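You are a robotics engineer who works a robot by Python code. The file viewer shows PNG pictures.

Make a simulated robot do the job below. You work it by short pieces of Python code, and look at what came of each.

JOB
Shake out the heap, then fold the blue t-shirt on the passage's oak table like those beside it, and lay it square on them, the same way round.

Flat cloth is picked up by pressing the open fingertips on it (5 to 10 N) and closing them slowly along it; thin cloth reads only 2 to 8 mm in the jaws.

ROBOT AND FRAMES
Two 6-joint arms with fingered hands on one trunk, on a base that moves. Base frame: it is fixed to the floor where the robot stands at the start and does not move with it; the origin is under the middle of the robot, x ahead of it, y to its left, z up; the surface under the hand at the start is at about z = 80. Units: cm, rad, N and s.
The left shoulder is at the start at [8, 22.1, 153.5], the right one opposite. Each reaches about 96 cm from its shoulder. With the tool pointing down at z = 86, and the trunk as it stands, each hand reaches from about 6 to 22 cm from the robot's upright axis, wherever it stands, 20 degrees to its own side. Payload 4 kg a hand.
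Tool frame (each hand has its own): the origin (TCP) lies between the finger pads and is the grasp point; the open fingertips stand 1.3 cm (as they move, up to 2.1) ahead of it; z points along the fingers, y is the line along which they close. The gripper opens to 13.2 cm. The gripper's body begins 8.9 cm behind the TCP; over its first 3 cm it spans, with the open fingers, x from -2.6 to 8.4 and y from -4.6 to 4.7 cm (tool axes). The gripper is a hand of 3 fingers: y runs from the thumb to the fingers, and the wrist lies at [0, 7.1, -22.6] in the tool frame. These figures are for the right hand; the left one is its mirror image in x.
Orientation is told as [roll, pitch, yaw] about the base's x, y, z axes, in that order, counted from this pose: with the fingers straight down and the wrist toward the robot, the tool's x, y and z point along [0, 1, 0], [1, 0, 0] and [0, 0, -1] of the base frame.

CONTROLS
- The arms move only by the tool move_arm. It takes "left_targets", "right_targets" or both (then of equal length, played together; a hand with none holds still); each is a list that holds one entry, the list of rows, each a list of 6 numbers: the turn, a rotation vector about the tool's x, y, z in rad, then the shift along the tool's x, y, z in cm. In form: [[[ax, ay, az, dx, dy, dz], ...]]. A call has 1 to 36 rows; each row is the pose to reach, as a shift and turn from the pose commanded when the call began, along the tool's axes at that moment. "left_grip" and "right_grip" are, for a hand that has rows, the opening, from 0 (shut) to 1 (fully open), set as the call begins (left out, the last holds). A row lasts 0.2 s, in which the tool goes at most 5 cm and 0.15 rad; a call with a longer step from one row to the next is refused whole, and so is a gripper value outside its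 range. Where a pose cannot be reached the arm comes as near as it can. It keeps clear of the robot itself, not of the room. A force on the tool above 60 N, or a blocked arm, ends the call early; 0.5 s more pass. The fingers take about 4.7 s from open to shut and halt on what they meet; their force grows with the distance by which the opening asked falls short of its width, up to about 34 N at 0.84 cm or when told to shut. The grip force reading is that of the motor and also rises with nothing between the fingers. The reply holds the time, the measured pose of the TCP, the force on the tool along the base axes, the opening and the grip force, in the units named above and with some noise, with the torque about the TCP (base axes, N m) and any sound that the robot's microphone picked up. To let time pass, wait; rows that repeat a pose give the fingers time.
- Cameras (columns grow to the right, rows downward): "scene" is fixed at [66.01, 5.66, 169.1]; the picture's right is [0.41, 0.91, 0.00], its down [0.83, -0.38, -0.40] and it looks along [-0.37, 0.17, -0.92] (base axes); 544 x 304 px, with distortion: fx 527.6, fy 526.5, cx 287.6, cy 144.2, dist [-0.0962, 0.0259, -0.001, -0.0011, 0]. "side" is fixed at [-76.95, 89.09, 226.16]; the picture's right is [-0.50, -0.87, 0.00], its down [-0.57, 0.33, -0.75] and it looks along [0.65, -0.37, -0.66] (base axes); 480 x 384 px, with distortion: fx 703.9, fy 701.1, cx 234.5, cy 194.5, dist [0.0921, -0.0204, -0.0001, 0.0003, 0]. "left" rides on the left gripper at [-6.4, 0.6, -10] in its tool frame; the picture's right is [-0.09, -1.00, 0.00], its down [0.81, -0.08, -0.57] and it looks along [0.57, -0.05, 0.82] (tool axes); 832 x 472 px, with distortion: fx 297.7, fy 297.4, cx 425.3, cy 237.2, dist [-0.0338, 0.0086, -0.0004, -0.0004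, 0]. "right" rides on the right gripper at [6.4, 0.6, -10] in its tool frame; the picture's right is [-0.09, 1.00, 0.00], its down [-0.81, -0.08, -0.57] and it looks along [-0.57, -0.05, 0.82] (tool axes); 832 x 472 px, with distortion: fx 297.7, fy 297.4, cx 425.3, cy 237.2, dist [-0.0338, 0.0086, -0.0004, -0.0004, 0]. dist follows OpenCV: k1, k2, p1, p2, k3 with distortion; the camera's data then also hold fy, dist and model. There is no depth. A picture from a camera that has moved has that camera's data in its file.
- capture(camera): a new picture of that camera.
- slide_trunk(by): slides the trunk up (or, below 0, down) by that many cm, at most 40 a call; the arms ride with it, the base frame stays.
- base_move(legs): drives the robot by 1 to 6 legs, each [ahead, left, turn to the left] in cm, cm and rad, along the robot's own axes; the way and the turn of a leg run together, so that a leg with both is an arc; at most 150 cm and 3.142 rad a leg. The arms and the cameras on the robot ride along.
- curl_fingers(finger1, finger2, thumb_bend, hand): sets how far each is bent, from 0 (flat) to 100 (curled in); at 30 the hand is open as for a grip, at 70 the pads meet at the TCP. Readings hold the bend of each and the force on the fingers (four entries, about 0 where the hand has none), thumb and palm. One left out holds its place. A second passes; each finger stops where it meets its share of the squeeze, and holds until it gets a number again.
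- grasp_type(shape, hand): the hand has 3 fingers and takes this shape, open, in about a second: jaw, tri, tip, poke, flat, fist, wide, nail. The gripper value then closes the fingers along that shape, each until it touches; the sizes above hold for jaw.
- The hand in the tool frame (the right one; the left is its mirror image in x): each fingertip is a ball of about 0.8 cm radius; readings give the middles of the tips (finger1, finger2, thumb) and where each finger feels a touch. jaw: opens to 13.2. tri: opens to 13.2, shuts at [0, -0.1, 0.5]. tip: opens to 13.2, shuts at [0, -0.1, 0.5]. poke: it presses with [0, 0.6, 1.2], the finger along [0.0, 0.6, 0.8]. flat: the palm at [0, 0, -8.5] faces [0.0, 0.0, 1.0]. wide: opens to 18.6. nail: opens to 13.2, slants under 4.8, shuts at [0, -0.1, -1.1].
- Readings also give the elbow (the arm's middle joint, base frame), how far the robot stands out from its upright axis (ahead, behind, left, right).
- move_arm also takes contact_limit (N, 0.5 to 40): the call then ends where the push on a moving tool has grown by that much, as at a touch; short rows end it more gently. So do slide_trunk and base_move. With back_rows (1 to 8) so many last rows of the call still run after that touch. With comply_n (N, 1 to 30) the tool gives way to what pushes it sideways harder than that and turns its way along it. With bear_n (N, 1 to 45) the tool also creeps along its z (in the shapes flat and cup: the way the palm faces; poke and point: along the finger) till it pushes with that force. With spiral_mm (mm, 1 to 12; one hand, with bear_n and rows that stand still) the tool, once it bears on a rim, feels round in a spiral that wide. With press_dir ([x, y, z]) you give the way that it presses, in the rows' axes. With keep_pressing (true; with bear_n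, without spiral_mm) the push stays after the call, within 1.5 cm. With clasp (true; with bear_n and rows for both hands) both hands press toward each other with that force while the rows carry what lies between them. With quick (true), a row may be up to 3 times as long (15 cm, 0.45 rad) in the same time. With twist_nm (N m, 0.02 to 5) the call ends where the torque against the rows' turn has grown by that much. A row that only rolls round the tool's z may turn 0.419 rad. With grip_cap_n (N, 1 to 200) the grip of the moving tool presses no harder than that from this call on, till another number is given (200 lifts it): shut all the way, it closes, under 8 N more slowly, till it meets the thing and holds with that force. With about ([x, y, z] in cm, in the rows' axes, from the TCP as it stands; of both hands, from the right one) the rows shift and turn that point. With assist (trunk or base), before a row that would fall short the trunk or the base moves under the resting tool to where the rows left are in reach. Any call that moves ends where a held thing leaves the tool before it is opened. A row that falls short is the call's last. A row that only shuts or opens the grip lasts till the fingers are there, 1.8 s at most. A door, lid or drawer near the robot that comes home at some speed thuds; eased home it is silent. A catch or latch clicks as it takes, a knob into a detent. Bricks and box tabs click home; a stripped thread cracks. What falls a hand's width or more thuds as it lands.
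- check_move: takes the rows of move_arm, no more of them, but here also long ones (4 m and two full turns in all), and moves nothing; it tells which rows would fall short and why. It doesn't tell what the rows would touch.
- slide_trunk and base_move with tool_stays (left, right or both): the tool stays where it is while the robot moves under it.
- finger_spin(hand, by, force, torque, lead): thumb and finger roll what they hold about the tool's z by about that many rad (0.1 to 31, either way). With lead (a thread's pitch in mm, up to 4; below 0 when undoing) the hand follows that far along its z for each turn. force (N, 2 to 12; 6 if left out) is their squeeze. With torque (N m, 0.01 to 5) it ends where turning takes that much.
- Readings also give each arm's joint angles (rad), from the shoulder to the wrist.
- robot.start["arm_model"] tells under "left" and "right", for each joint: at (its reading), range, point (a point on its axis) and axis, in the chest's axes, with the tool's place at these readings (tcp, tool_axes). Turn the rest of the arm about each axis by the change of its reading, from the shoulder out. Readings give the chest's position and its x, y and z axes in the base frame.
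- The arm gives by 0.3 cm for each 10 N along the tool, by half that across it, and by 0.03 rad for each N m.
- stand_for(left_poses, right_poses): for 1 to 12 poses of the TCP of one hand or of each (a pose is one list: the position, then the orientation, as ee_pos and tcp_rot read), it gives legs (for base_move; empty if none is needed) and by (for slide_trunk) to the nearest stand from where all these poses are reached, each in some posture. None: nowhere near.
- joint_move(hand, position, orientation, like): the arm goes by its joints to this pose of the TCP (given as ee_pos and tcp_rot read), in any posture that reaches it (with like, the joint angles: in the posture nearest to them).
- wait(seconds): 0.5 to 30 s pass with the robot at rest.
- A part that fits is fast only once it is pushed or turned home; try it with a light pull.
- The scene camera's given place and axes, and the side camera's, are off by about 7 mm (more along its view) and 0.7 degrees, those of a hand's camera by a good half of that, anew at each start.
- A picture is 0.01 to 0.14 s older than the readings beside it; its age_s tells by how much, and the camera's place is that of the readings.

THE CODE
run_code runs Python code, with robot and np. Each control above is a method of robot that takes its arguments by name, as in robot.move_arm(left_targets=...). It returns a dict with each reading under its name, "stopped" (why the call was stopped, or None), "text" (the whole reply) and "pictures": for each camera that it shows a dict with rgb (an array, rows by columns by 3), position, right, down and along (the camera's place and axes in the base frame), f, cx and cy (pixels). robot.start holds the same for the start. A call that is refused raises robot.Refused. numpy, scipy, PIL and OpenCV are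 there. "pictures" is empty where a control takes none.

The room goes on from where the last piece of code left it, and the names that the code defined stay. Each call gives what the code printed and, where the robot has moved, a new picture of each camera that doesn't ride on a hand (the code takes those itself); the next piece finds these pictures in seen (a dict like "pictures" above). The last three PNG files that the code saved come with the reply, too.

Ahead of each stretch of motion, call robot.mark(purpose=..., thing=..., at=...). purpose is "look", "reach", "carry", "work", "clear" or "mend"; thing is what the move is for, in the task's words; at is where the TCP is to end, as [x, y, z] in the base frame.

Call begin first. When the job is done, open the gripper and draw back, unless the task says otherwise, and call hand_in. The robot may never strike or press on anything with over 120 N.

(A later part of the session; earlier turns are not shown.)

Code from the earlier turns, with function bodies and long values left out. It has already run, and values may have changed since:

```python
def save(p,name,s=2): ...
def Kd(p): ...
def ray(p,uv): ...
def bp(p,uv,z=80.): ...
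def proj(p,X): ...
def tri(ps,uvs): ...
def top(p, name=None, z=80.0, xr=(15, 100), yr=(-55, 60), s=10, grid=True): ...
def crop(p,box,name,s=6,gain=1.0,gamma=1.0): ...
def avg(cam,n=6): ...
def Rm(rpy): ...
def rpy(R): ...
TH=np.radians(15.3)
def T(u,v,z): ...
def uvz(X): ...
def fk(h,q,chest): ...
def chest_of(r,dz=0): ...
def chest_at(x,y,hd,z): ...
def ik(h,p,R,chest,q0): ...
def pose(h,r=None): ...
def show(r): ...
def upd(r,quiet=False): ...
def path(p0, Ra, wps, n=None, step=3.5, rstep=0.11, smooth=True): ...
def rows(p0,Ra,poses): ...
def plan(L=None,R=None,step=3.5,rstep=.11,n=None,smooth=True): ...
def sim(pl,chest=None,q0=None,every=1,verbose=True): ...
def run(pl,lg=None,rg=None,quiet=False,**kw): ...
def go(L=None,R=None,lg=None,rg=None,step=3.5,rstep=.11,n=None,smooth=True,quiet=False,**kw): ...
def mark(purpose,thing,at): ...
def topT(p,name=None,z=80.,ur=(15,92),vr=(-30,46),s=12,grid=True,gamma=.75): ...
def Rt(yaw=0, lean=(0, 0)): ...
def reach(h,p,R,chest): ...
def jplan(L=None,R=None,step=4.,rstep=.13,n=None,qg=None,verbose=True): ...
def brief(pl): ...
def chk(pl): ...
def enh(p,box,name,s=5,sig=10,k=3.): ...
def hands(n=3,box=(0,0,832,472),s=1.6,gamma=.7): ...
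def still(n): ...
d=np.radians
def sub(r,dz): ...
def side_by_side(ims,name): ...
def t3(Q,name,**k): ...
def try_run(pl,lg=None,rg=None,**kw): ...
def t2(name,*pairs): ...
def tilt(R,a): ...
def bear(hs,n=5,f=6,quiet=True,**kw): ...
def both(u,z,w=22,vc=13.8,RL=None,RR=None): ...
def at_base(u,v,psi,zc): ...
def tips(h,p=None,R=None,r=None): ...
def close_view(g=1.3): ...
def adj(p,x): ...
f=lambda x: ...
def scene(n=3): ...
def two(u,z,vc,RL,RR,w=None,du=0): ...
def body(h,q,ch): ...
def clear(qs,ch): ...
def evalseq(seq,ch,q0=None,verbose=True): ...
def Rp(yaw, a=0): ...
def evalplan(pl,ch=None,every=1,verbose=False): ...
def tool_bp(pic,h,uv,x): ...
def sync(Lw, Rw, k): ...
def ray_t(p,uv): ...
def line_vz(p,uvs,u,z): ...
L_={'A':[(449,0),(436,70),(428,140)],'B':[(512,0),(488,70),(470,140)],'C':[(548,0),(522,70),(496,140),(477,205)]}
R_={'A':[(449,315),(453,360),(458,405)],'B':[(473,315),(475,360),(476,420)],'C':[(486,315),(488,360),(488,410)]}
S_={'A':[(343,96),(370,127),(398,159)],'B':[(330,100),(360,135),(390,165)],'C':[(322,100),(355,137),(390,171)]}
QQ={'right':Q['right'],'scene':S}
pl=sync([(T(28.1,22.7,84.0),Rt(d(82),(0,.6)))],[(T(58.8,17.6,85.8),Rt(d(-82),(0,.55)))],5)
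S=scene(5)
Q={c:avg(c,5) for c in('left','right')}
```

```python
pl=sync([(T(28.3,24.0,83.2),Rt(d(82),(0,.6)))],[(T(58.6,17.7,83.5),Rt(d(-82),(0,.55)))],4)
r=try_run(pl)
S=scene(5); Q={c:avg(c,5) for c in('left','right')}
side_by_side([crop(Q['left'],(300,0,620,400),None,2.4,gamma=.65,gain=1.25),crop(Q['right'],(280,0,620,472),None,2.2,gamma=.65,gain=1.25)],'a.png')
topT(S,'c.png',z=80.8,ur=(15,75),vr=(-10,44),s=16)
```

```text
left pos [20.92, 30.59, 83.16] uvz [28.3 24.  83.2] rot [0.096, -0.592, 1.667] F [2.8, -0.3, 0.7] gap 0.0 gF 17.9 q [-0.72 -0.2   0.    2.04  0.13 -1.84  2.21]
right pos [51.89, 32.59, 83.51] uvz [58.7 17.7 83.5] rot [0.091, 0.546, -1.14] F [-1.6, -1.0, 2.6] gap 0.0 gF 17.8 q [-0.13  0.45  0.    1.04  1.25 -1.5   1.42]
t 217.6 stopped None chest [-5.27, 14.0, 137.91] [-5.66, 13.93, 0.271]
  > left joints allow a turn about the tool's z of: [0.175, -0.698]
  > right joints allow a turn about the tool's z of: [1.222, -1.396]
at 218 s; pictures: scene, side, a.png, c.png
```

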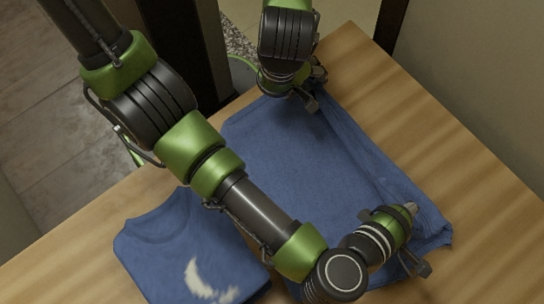

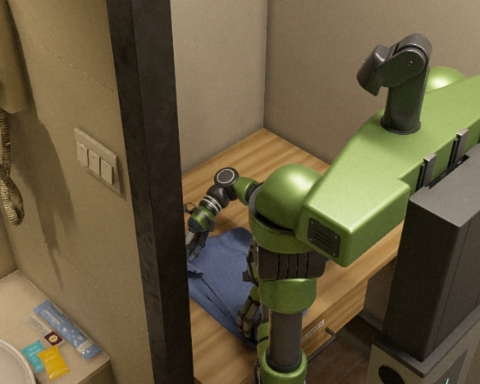

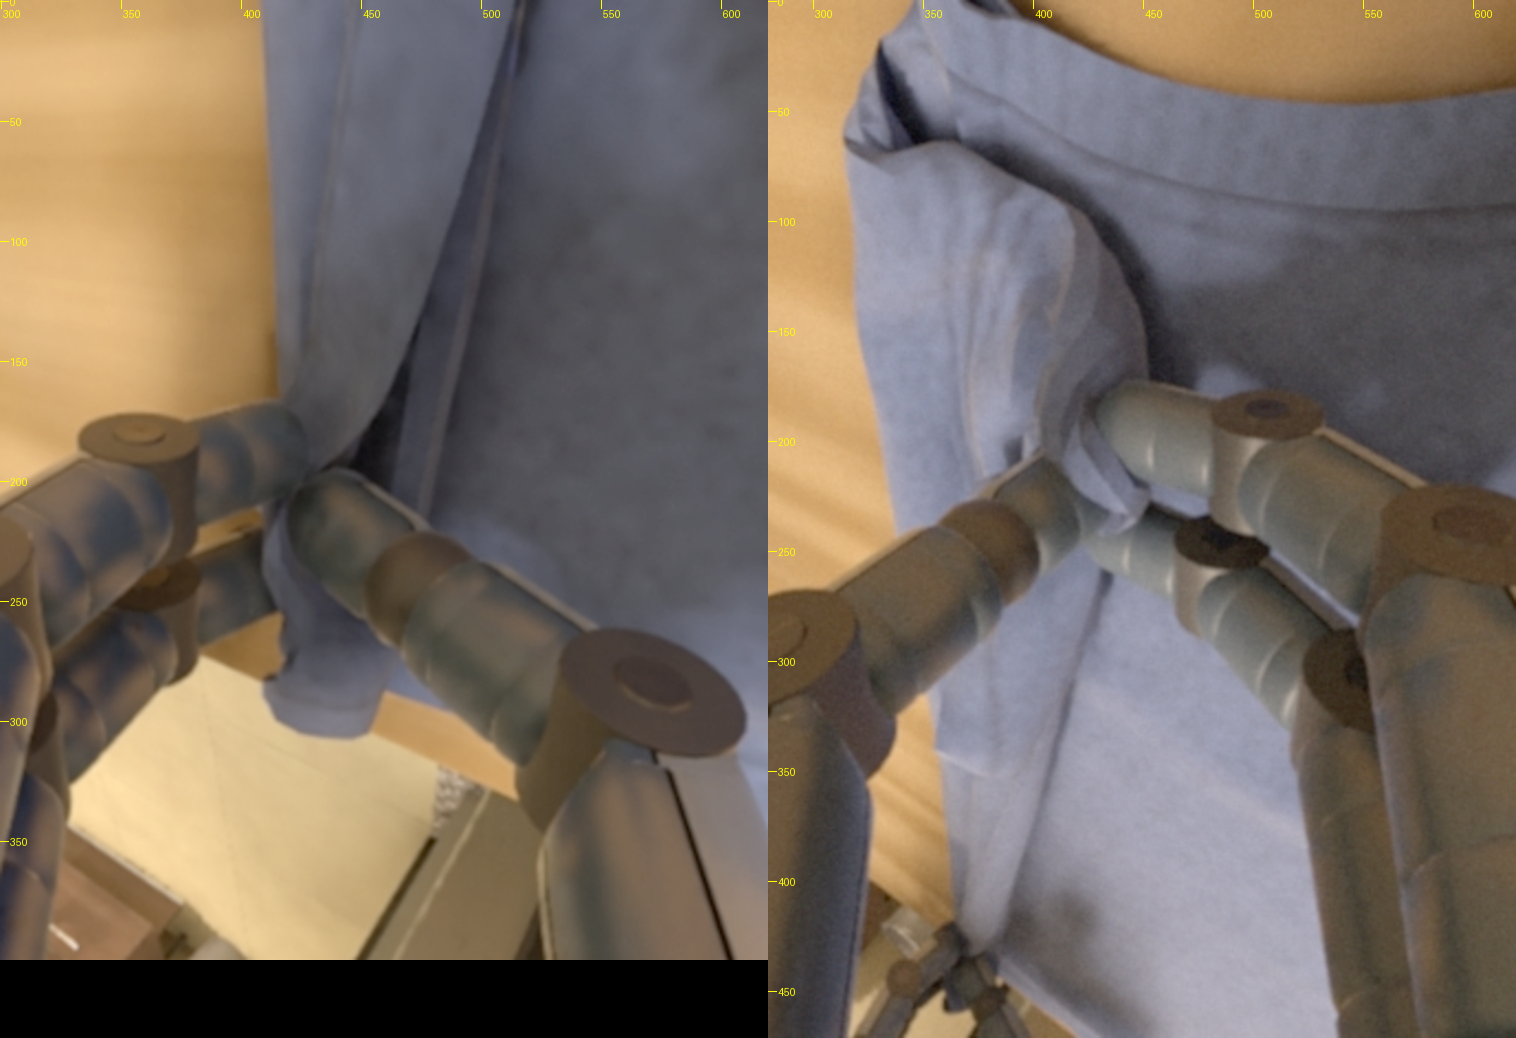

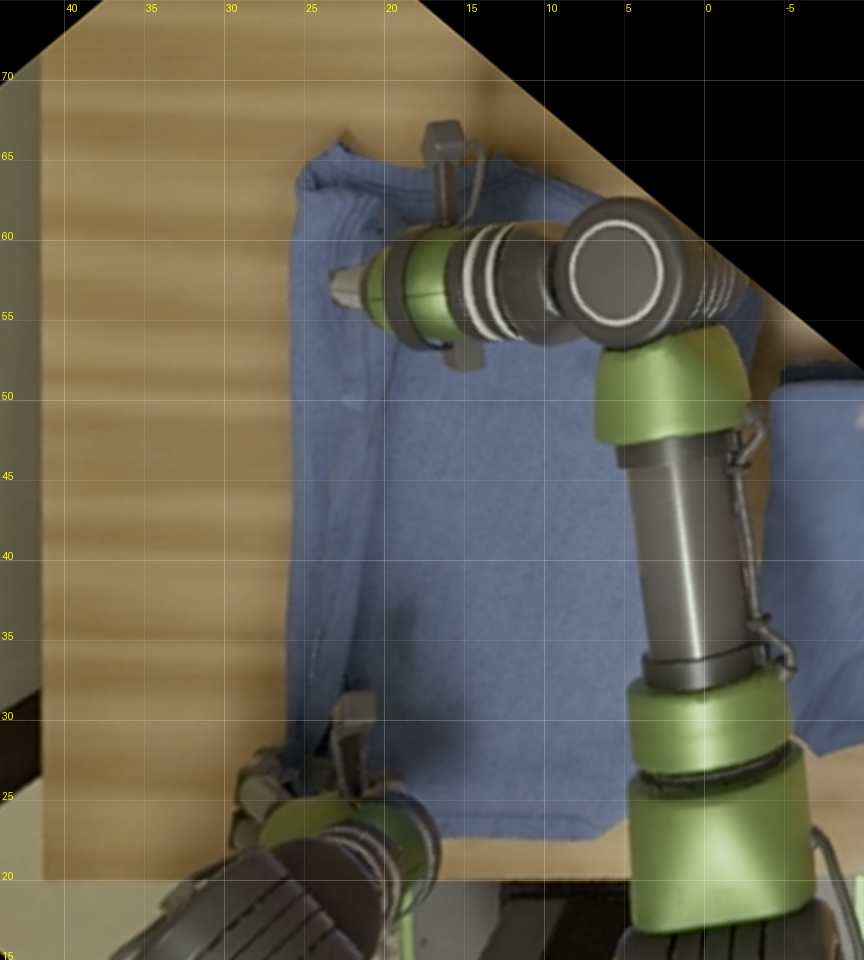

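```python
mark('clear','blue t-shirt',T(57,14,90))
pL,RL=pose('left');pR,RR=pose('right')
up=np.array([0,0,1.])
pl={'left':[(pL+up*.15*i,RL) for i in(1,2,3,4)],'right':[(pR+up*.15*i,RR) for i in(1,2,3,4)]}
r=run(pl,.24,.24,quiet=True)
pl=sync([(T(28,20.5,89),Rt(d(90),(0,.4)))],[(T(58,13.5,90),Rt(d(-88),(0,.4)))],3)
r=try_run(pl)
S=scene(5); Q={c:avg(c,5) for c in('left','right')}
side_by_side([crop(Q['left'],(250,0,600,400),None,2.2,gamma=.65,gain=1.25),crop(Q['right'],(220,0,600,472),None,2.2,gamma=.65,gain=1.25)],'a.png')
topT(S,'c.png',z=80.8,ur=(15,75),vr=(-10,44),s=16)
```

```text
left pos [21.59, 27.15, 88.99] uvz [28.  20.5 89. ] rot [0.0, -0.4, 1.838] F [-0.6, 0.0, -0.1] gap 3.25 gF 0.0 q [-0.72 -0.2   0.    2.24  0.23 -1.84  2.37]
right pos [52.36, 28.43, 90.02] uvz [58.  13.6 90. ] rot [0.016, 0.398, -1.262] F [0.3, -0.4, 1.1] gap 3.25 gF 0.0 q [-0.1   0.39  0.    1.4   1.09 -1.6   1.78]
t 220.8 stopped None chest [-5.28, 14.0, 137.91] [-5.66, 13.93, 0.271]
  > left joints allow a turn about the tool's z of: [0.175, -0.698]
  > right joints allow a turn about the tool's z of: [1.047, -0.698]
at 221 s; pictures: scene, side, a.png, c.png
```

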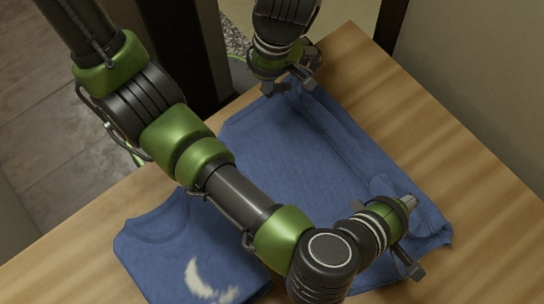

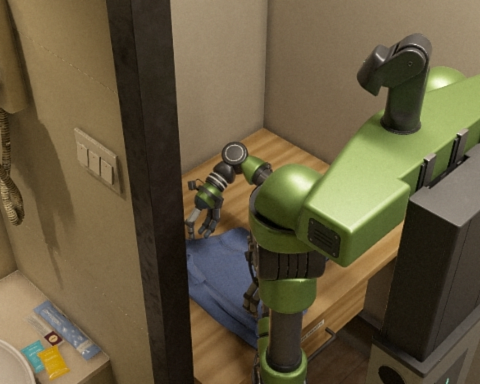

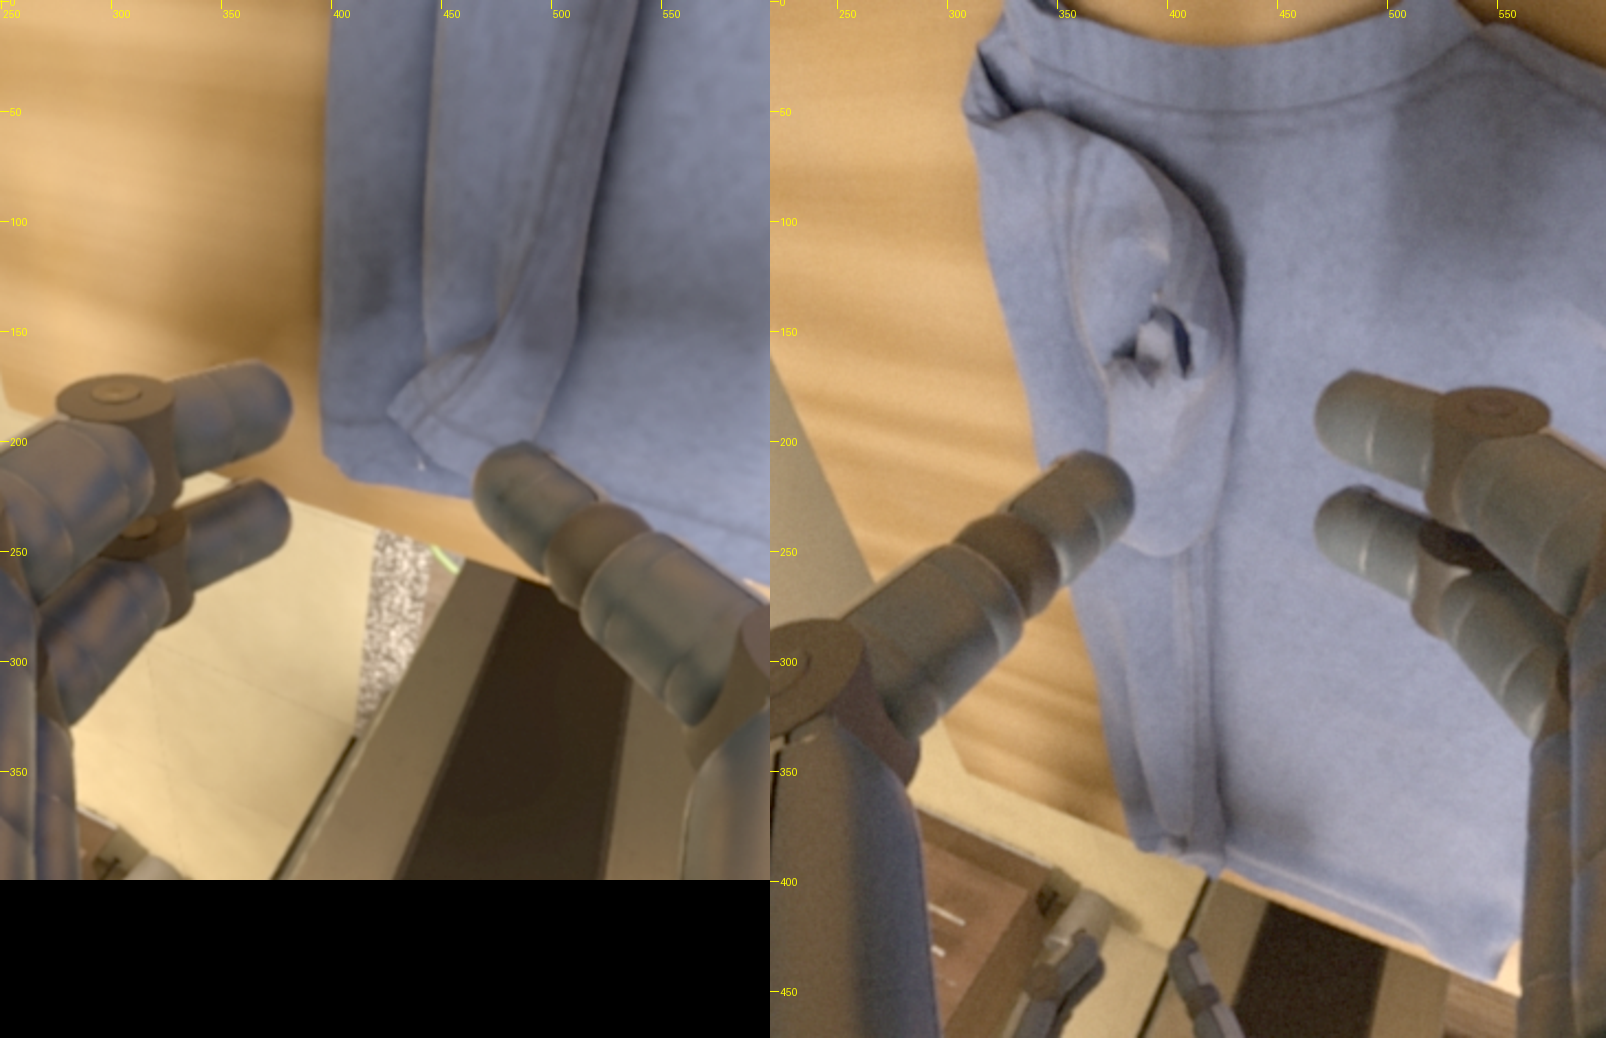

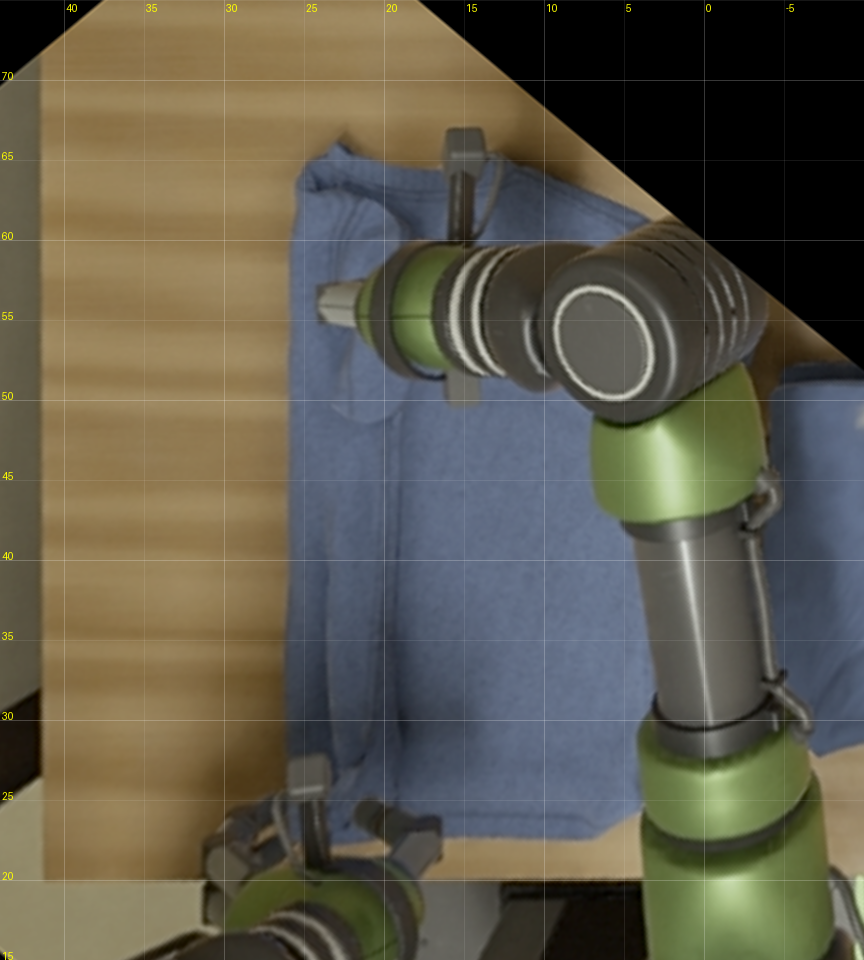

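```python
Q1={c:avg(c,10) for c in('left','right')}; S1=scene(10)
crop(Q1['right'],(295,10,465,280),'a.png',5,gamma=.75,gain=1.25)
enh(Q1['right'],(295,10,465,280),'b.png',5,sig=14,k=3.5)
crop(Q1['left'],(370,0,560,260),'c.png',4.5,gamma=.75,gain=1.25)
print(uvz(Q1['right']['position']))
```

```text
[64.5  9.5 99.1]
at 221 s; pictures: a.png, b.png, c.png
```

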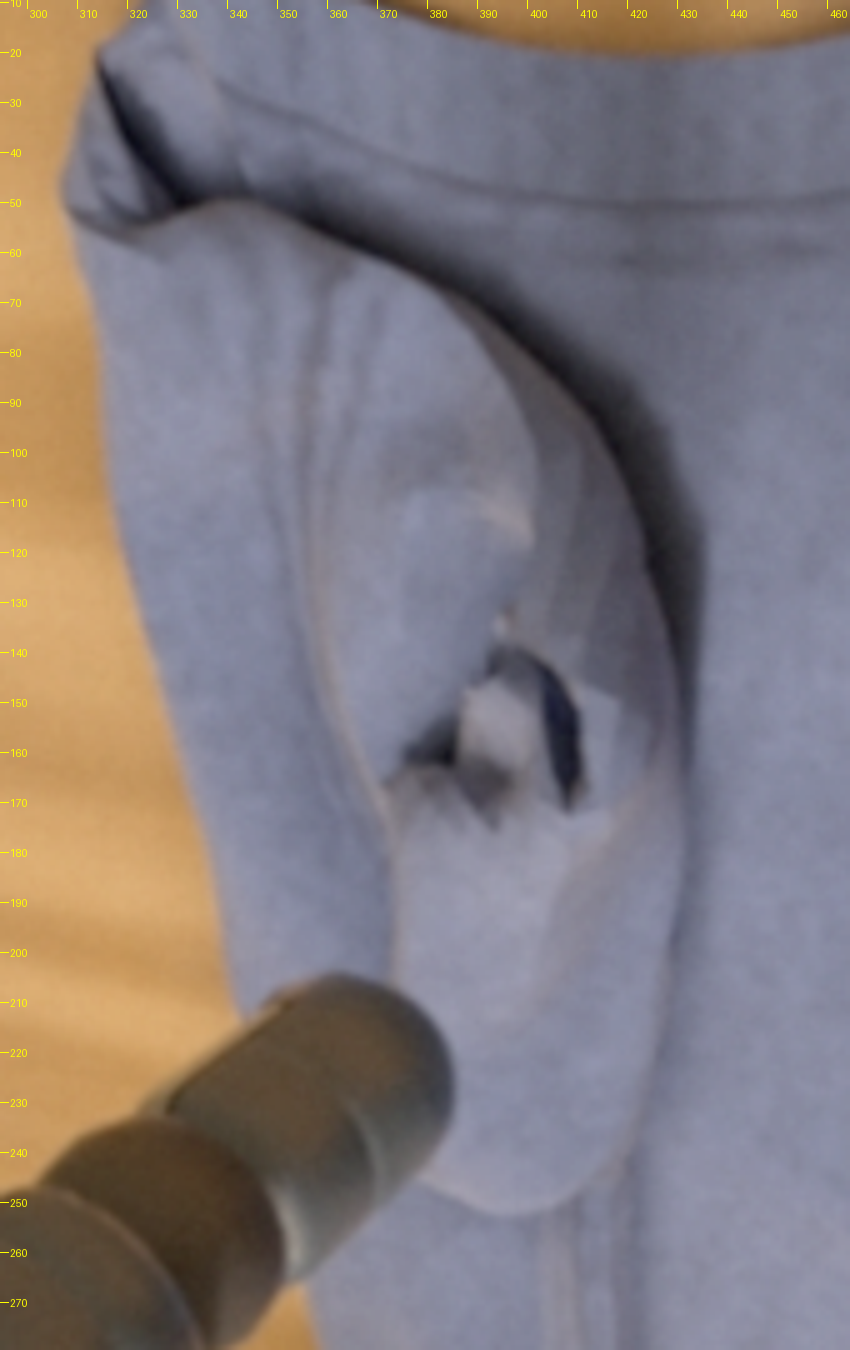

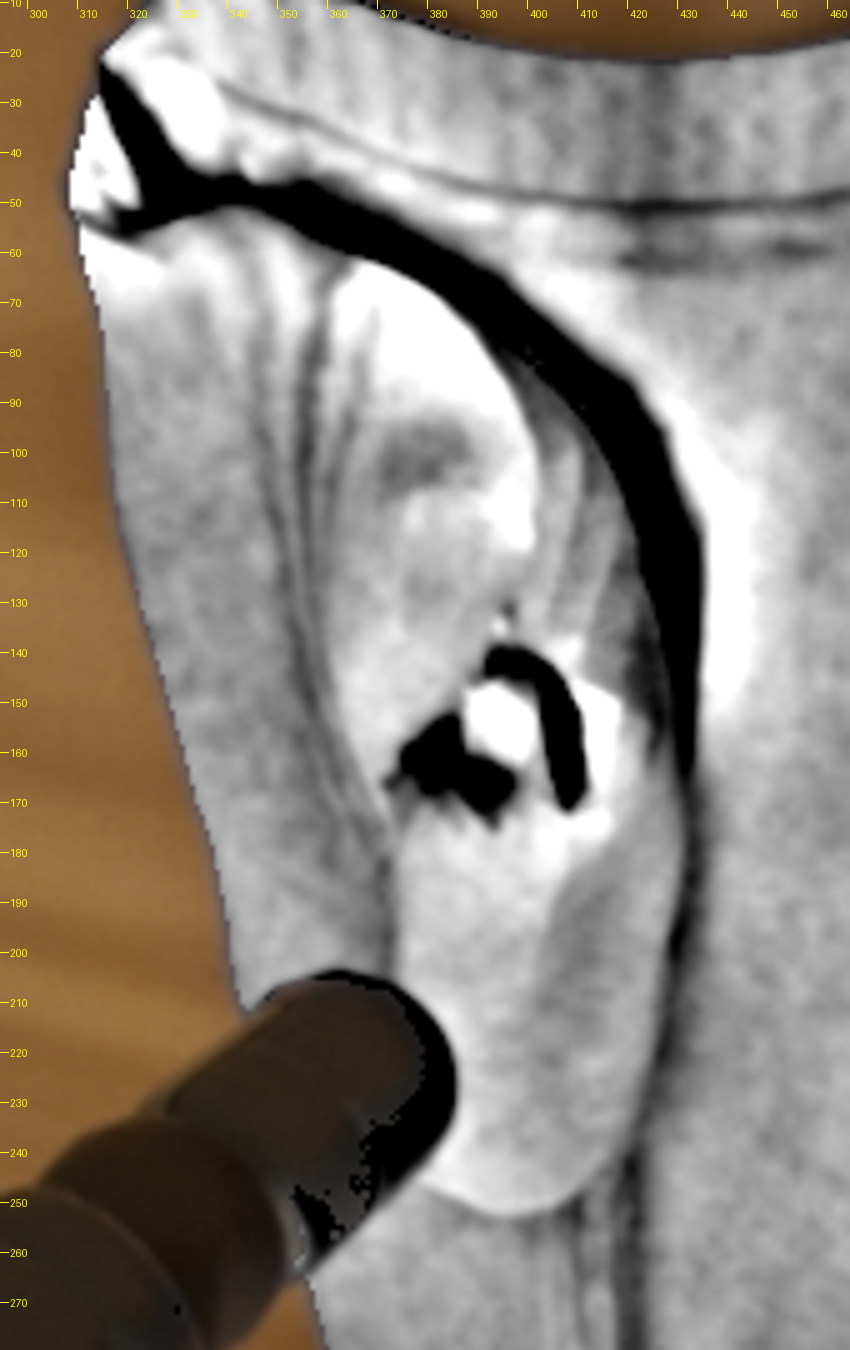

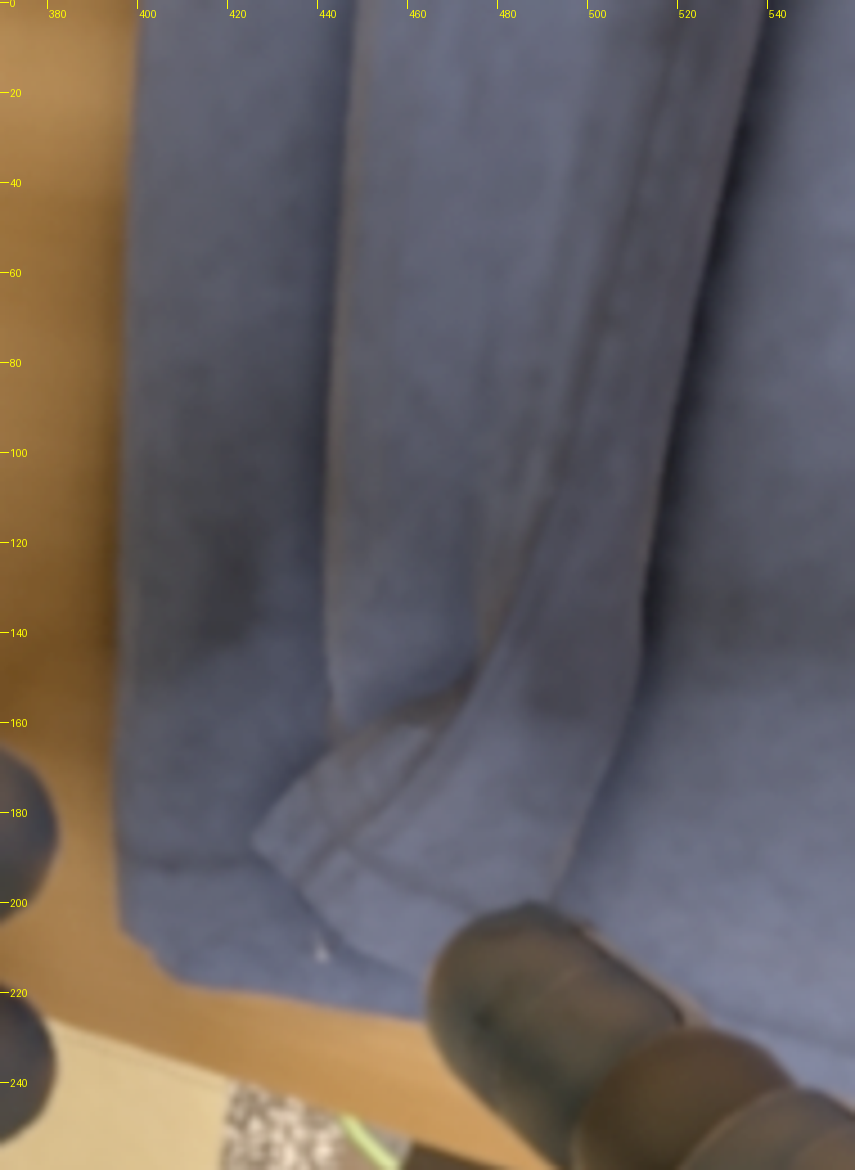

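```python
mark('mend','blue t-shirt',T(56,24,86))
pl=plan(R=[(T(56,24,86.2),Rt(d(-88),(0,.4)))],step=3)
r=try_run(pl,None,0.05)
Q2={c:avg(c,8) for c in('right',)}; S2=scene(6)
crop(Q2['right'],(330,0,620,300),'a.png',4,gamma=.75,gain=1.25)
print(uvz(Q2['right']['position']))
crop(S2,(330,140,470,260),'b.png',7,gamma=.65)
```

```text
left pos [21.58, 27.17, 88.98] uvz [28.  20.5 89. ] rot [0.0, -0.4, 1.838] F [-0.4, 0.3, -0.2] gap 3.25 gF 0.2 q [-0.72 -0.2   0.    2.24  0.23 -1.84  2.37]
right pos [47.73, 37.79, 86.19] uvz [56.  23.9 86.2] rot [0.016, 0.398, -1.262] F [0.2, 0.1, 1.0] gap 0.5 gF 0.0 q [-0.3   0.39  0.    1.28  1.06 -1.37  1.77]
t 222.9 stopped None chest [-5.29, 14.02, 137.91] [-5.66, 13.93, 0.271]
  > right joints allow a turn about the tool's z of: [1.047, -1.222]
[62.5 19.7 95.3]
at 223 s; pictures: scene, side, a.png, b.png
```

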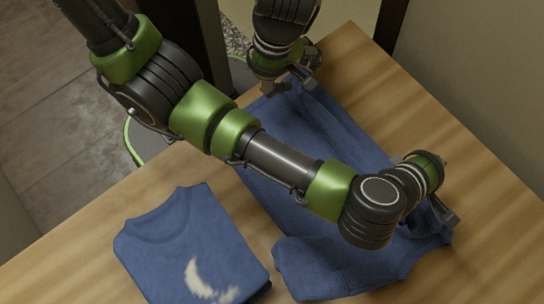

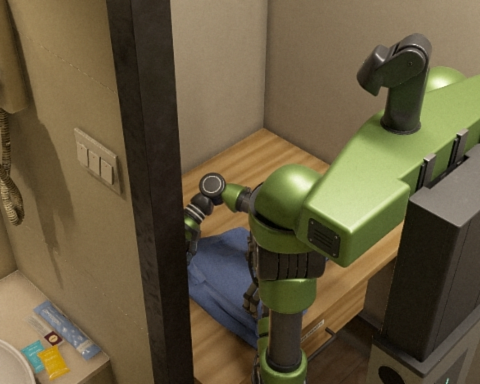

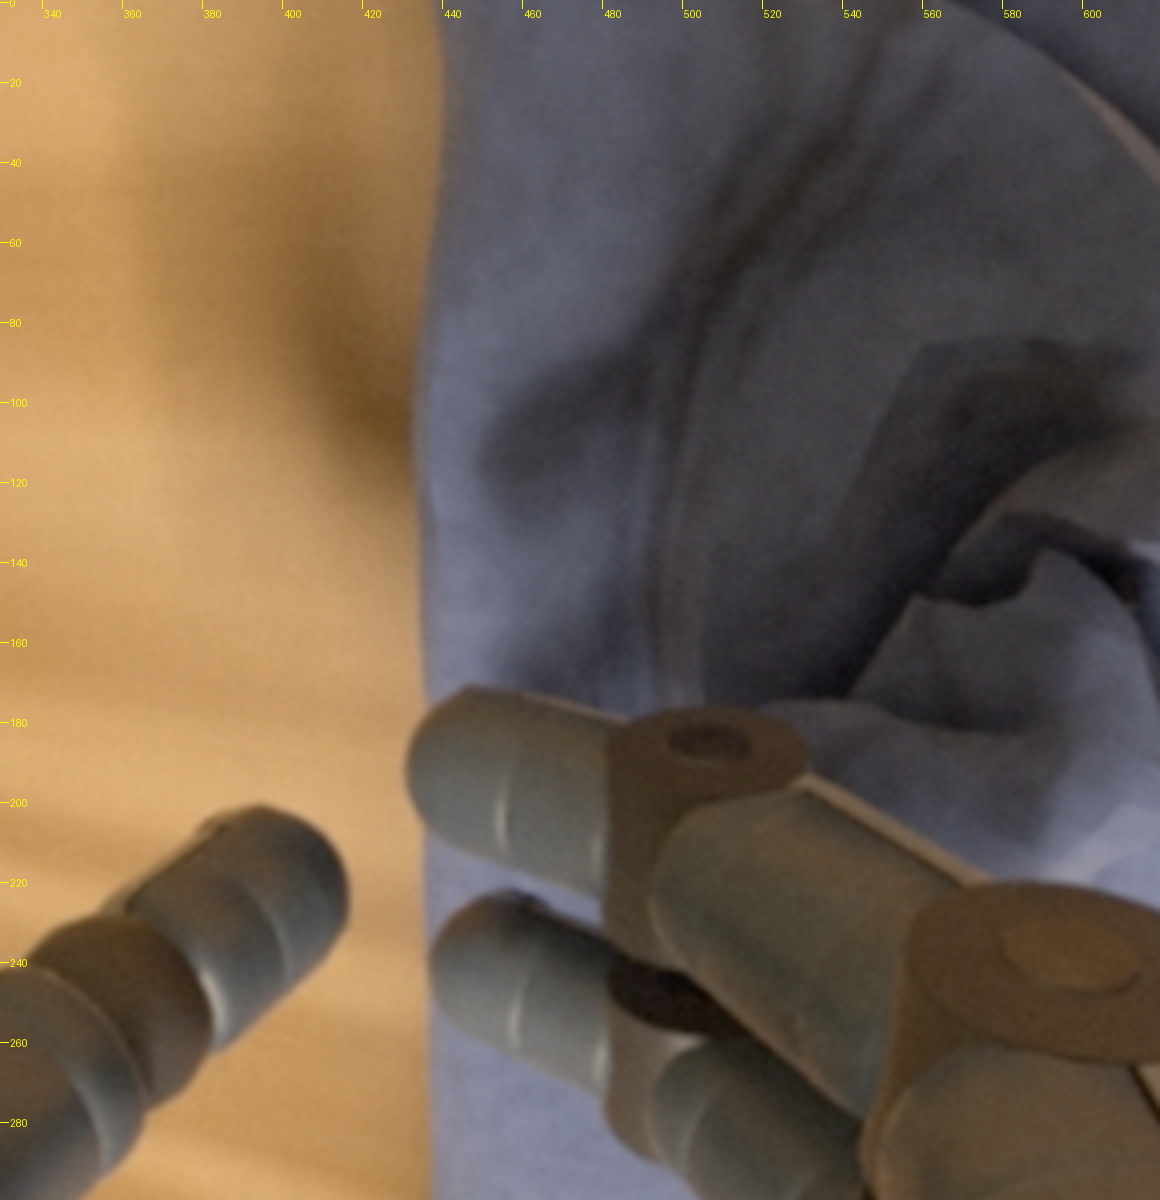

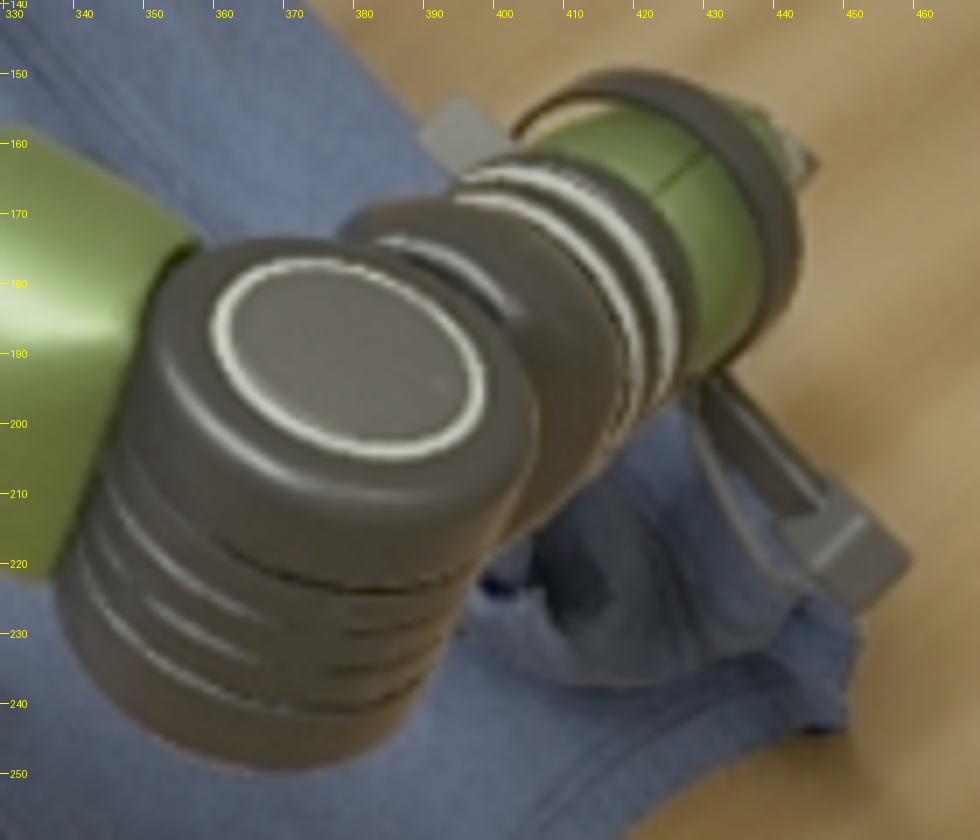

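```python
crop(Q2['right'],(420,0,780,300),'a.png',3.5,gamma=.6,gain=1.2)
A,B=Q1['right'],Q2['right']
t2('tip1',(A,(387,147)),(B,(590,137)))
t2('tip2',(A,(395,139)),(B,(585,128)))
t2('c3',(A,(376,163)),(B,(541,175)))
t2('c4',(A,(393,175)),(B,(582,183)))
t2('seam',(A,(358,100)),(B,(505,80)))
t2('seam2',(A,(360,63)),(B,(555,5)))
```

```text
tip1 [59.1 18.6 84. ] [0.21, 0.21]
tip2 [59.1 18.7 82.8] [0.14, 0.14]
c3 [57.5 20.  83.4] [0.0, 0.0]
c4 [57.3 18.5 83.9] [0.24, 0.24]
seam [60.7 22.1 81.2] [0.13, 0.13]
seam2 [63.1 20.5 82.7] [0.08, 0.08]
at 223 s; pictures: a.png
```

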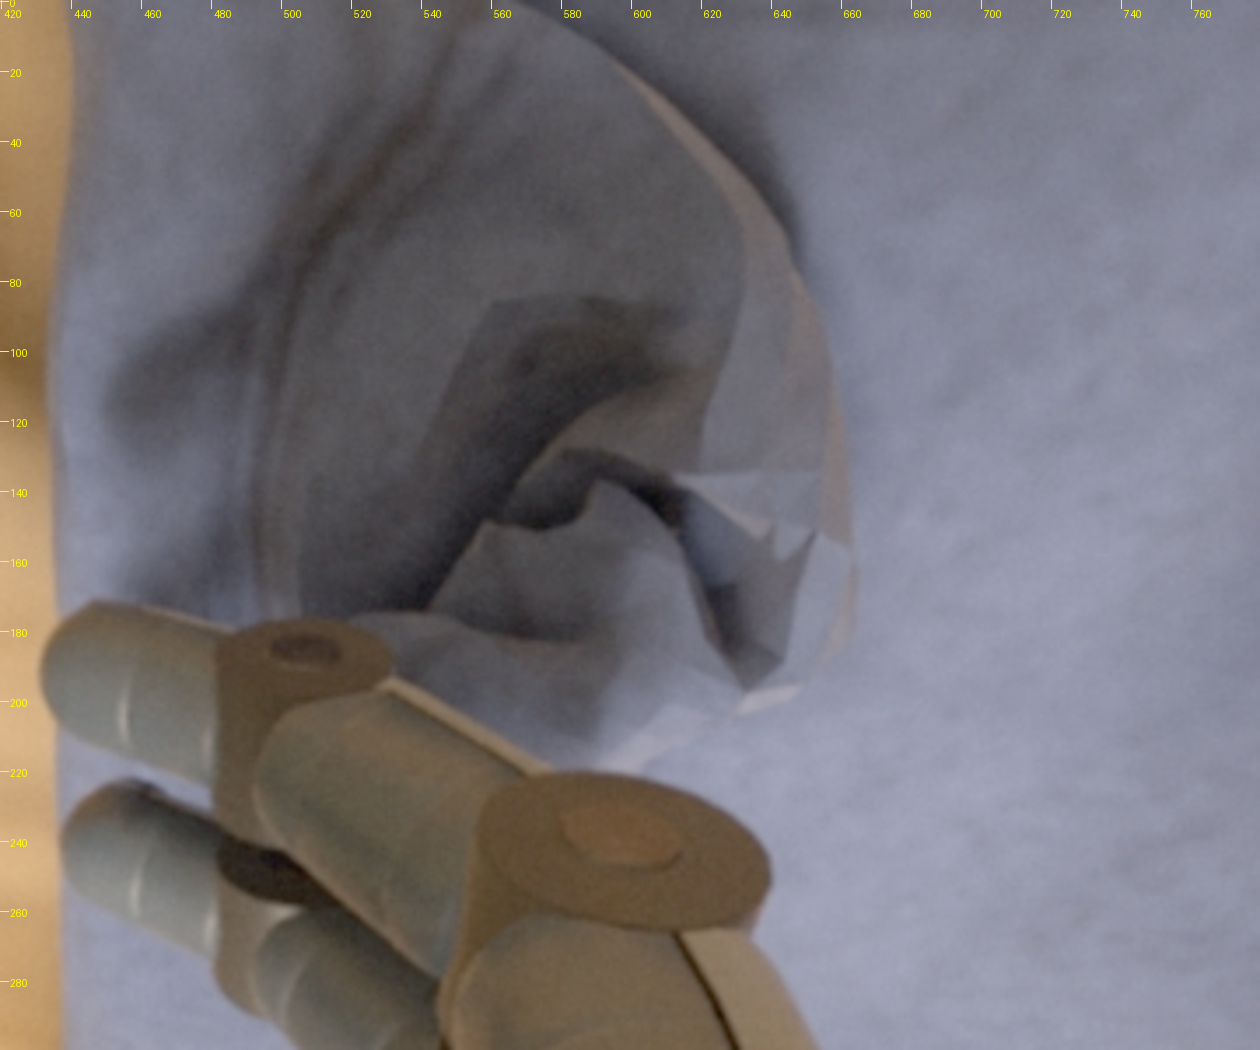

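```python
Rb=Rt(d(-92),(0,-.3))
pl=sync(None,[(T(55.5,24.6,85),Rt(d(-90),(0,0))),(T(55.5,24.2,83.1),Rb),(T(55.5,15.5,82.9),Rb)],[3,3,6])
evalplan(pl)
mark('mend','blue t-shirt',T(55.5,15.5,82.9))
r=try_run(pl); print(tips('right'))
Q=hands(4,s=1.3); S=scene(4); topT(S,'c.png',z=80.8,ur=(15,75),vr=(-10,44),s=16)
```

```text
rows 12 ikerr 0.00 {'arms': -4.0, 'wall': 9.2, 'stack': 11.6, 'table': 8.4} q [-0.71 -0.19  2.23  0.24 -1.84  2.36] [-0.43  0.45  1.25  0.35 -1.51  2.05]
left pos [21.58, 27.17, 88.98] uvz [28.  20.5 89. ] rot [0.0, -0.4, 1.838] F [-0.3, 0.0, -0.1] gap 3.25 gF 0.1 q [-0.72 -0.2   0.    2.24  0.23 -1.84  2.37]
right pos [49.37, 29.6, 82.94] uvz [55.4 15.5 82.9] rot [0.009, -0.297, -1.346] F [-1.0, -0.2, -1.3] gap 0.5 gF 0.1 q [-0.43  0.43  0.    1.28  0.35 -1.52  2.06]
t 225.9 stopped None chest [-5.3, 14.03, 137.91] [-5.66, 13.93, 0.271]
  > right joints allow a turn about the tool's z of: [0.873, -1.047]
[[56.5 14.3 82.8]
 [54.2 14.4 82.8]
 [55.5 16.6 82.1]]
at 226 s; pictures: scene, side, a.png, b.png, c.png
```

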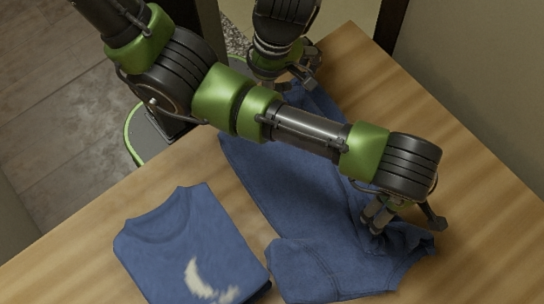

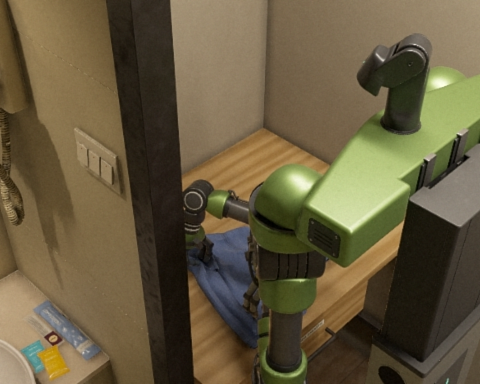

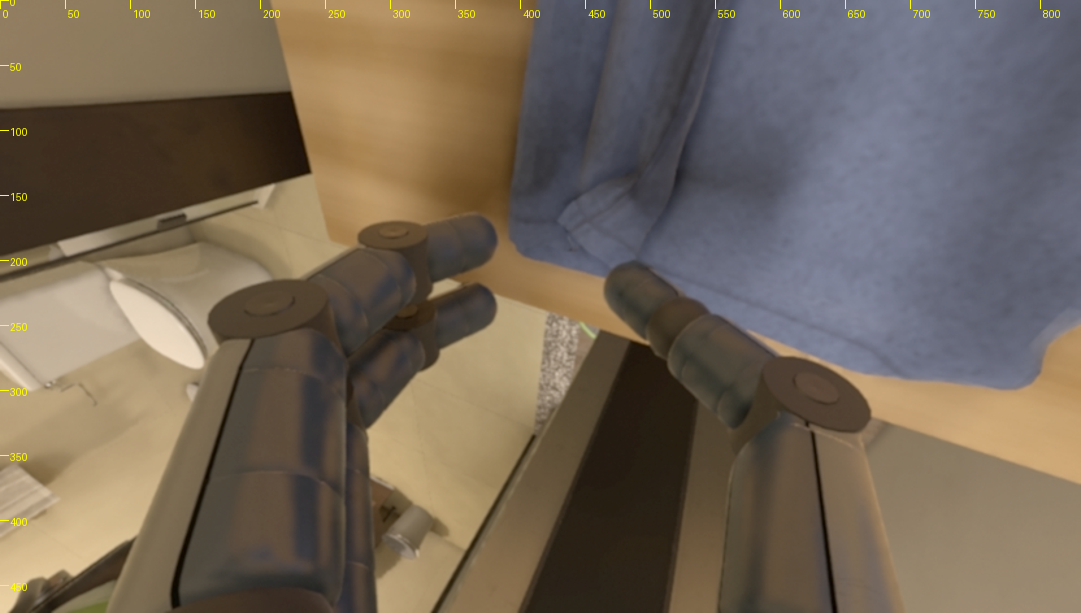

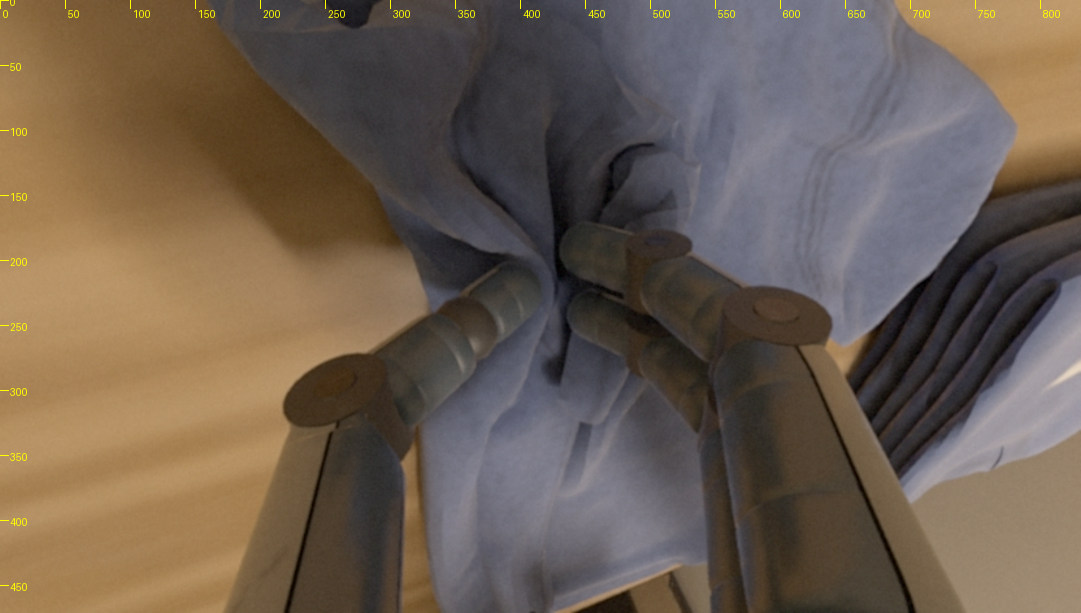

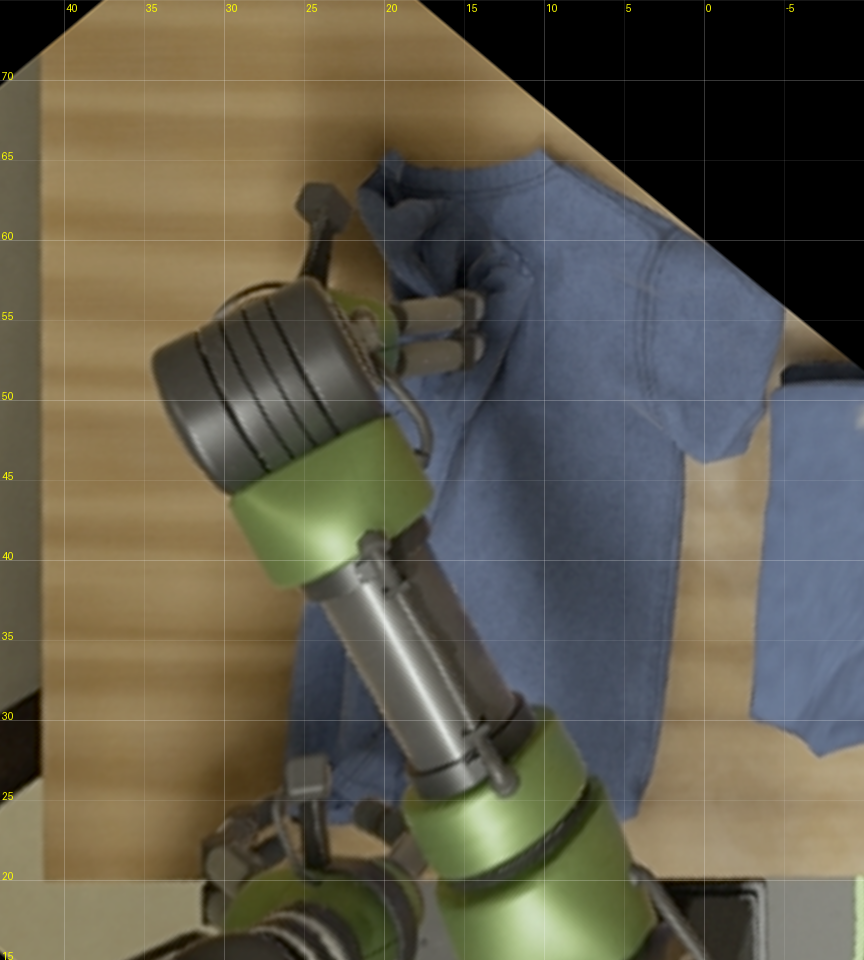

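```python
pR,RR=pose('right')
pl=sync([(T(26,25,90),Rt(d(100),(0.1,.1))),(T(24,28,91),Rt(d(110),(0.15,0)))],[(T(55.4,19.5,82.8),RR),(T(55.4,23.5,82.8),RR)],[4,4])
evalplan(pl)
mark('mend','blue t-shirt',T(55.4,23.5,82.8))
r=try_run(pl); print(tips('right'))
Q=hands(4,s=1.3); S=scene(4); topT(S,'c.png',z=80.8,ur=(15,75),vr=(-10,44),s=16)
```

```text
rows 8 ikerr 0.00 {'arms': 2.4, 'wall': 4.7, 'stack': 13.5, 'table': 8.3} q [-0.19 -0.71  2.56  0.58 -1.35  2.07] [-0.55  0.57  1.05  0.33 -1.39  2.14]
NOT RUN: left hand would fall short: row 8 (row 8: joint 3 at its end (1 is at the shoulder); short by 0.3 cm and 0.017 rad; the last pose is in reach with the trunk moved by 5.0 cm; with assist the robot looks for a place from which the rows are in reach)
[[56.5 14.3 82.8]
 [54.2 14.4 82.8]
 [55.5 16.6 82.1]]
at 226 s; pictures: scene, side, a.png, b.png, c.png
```

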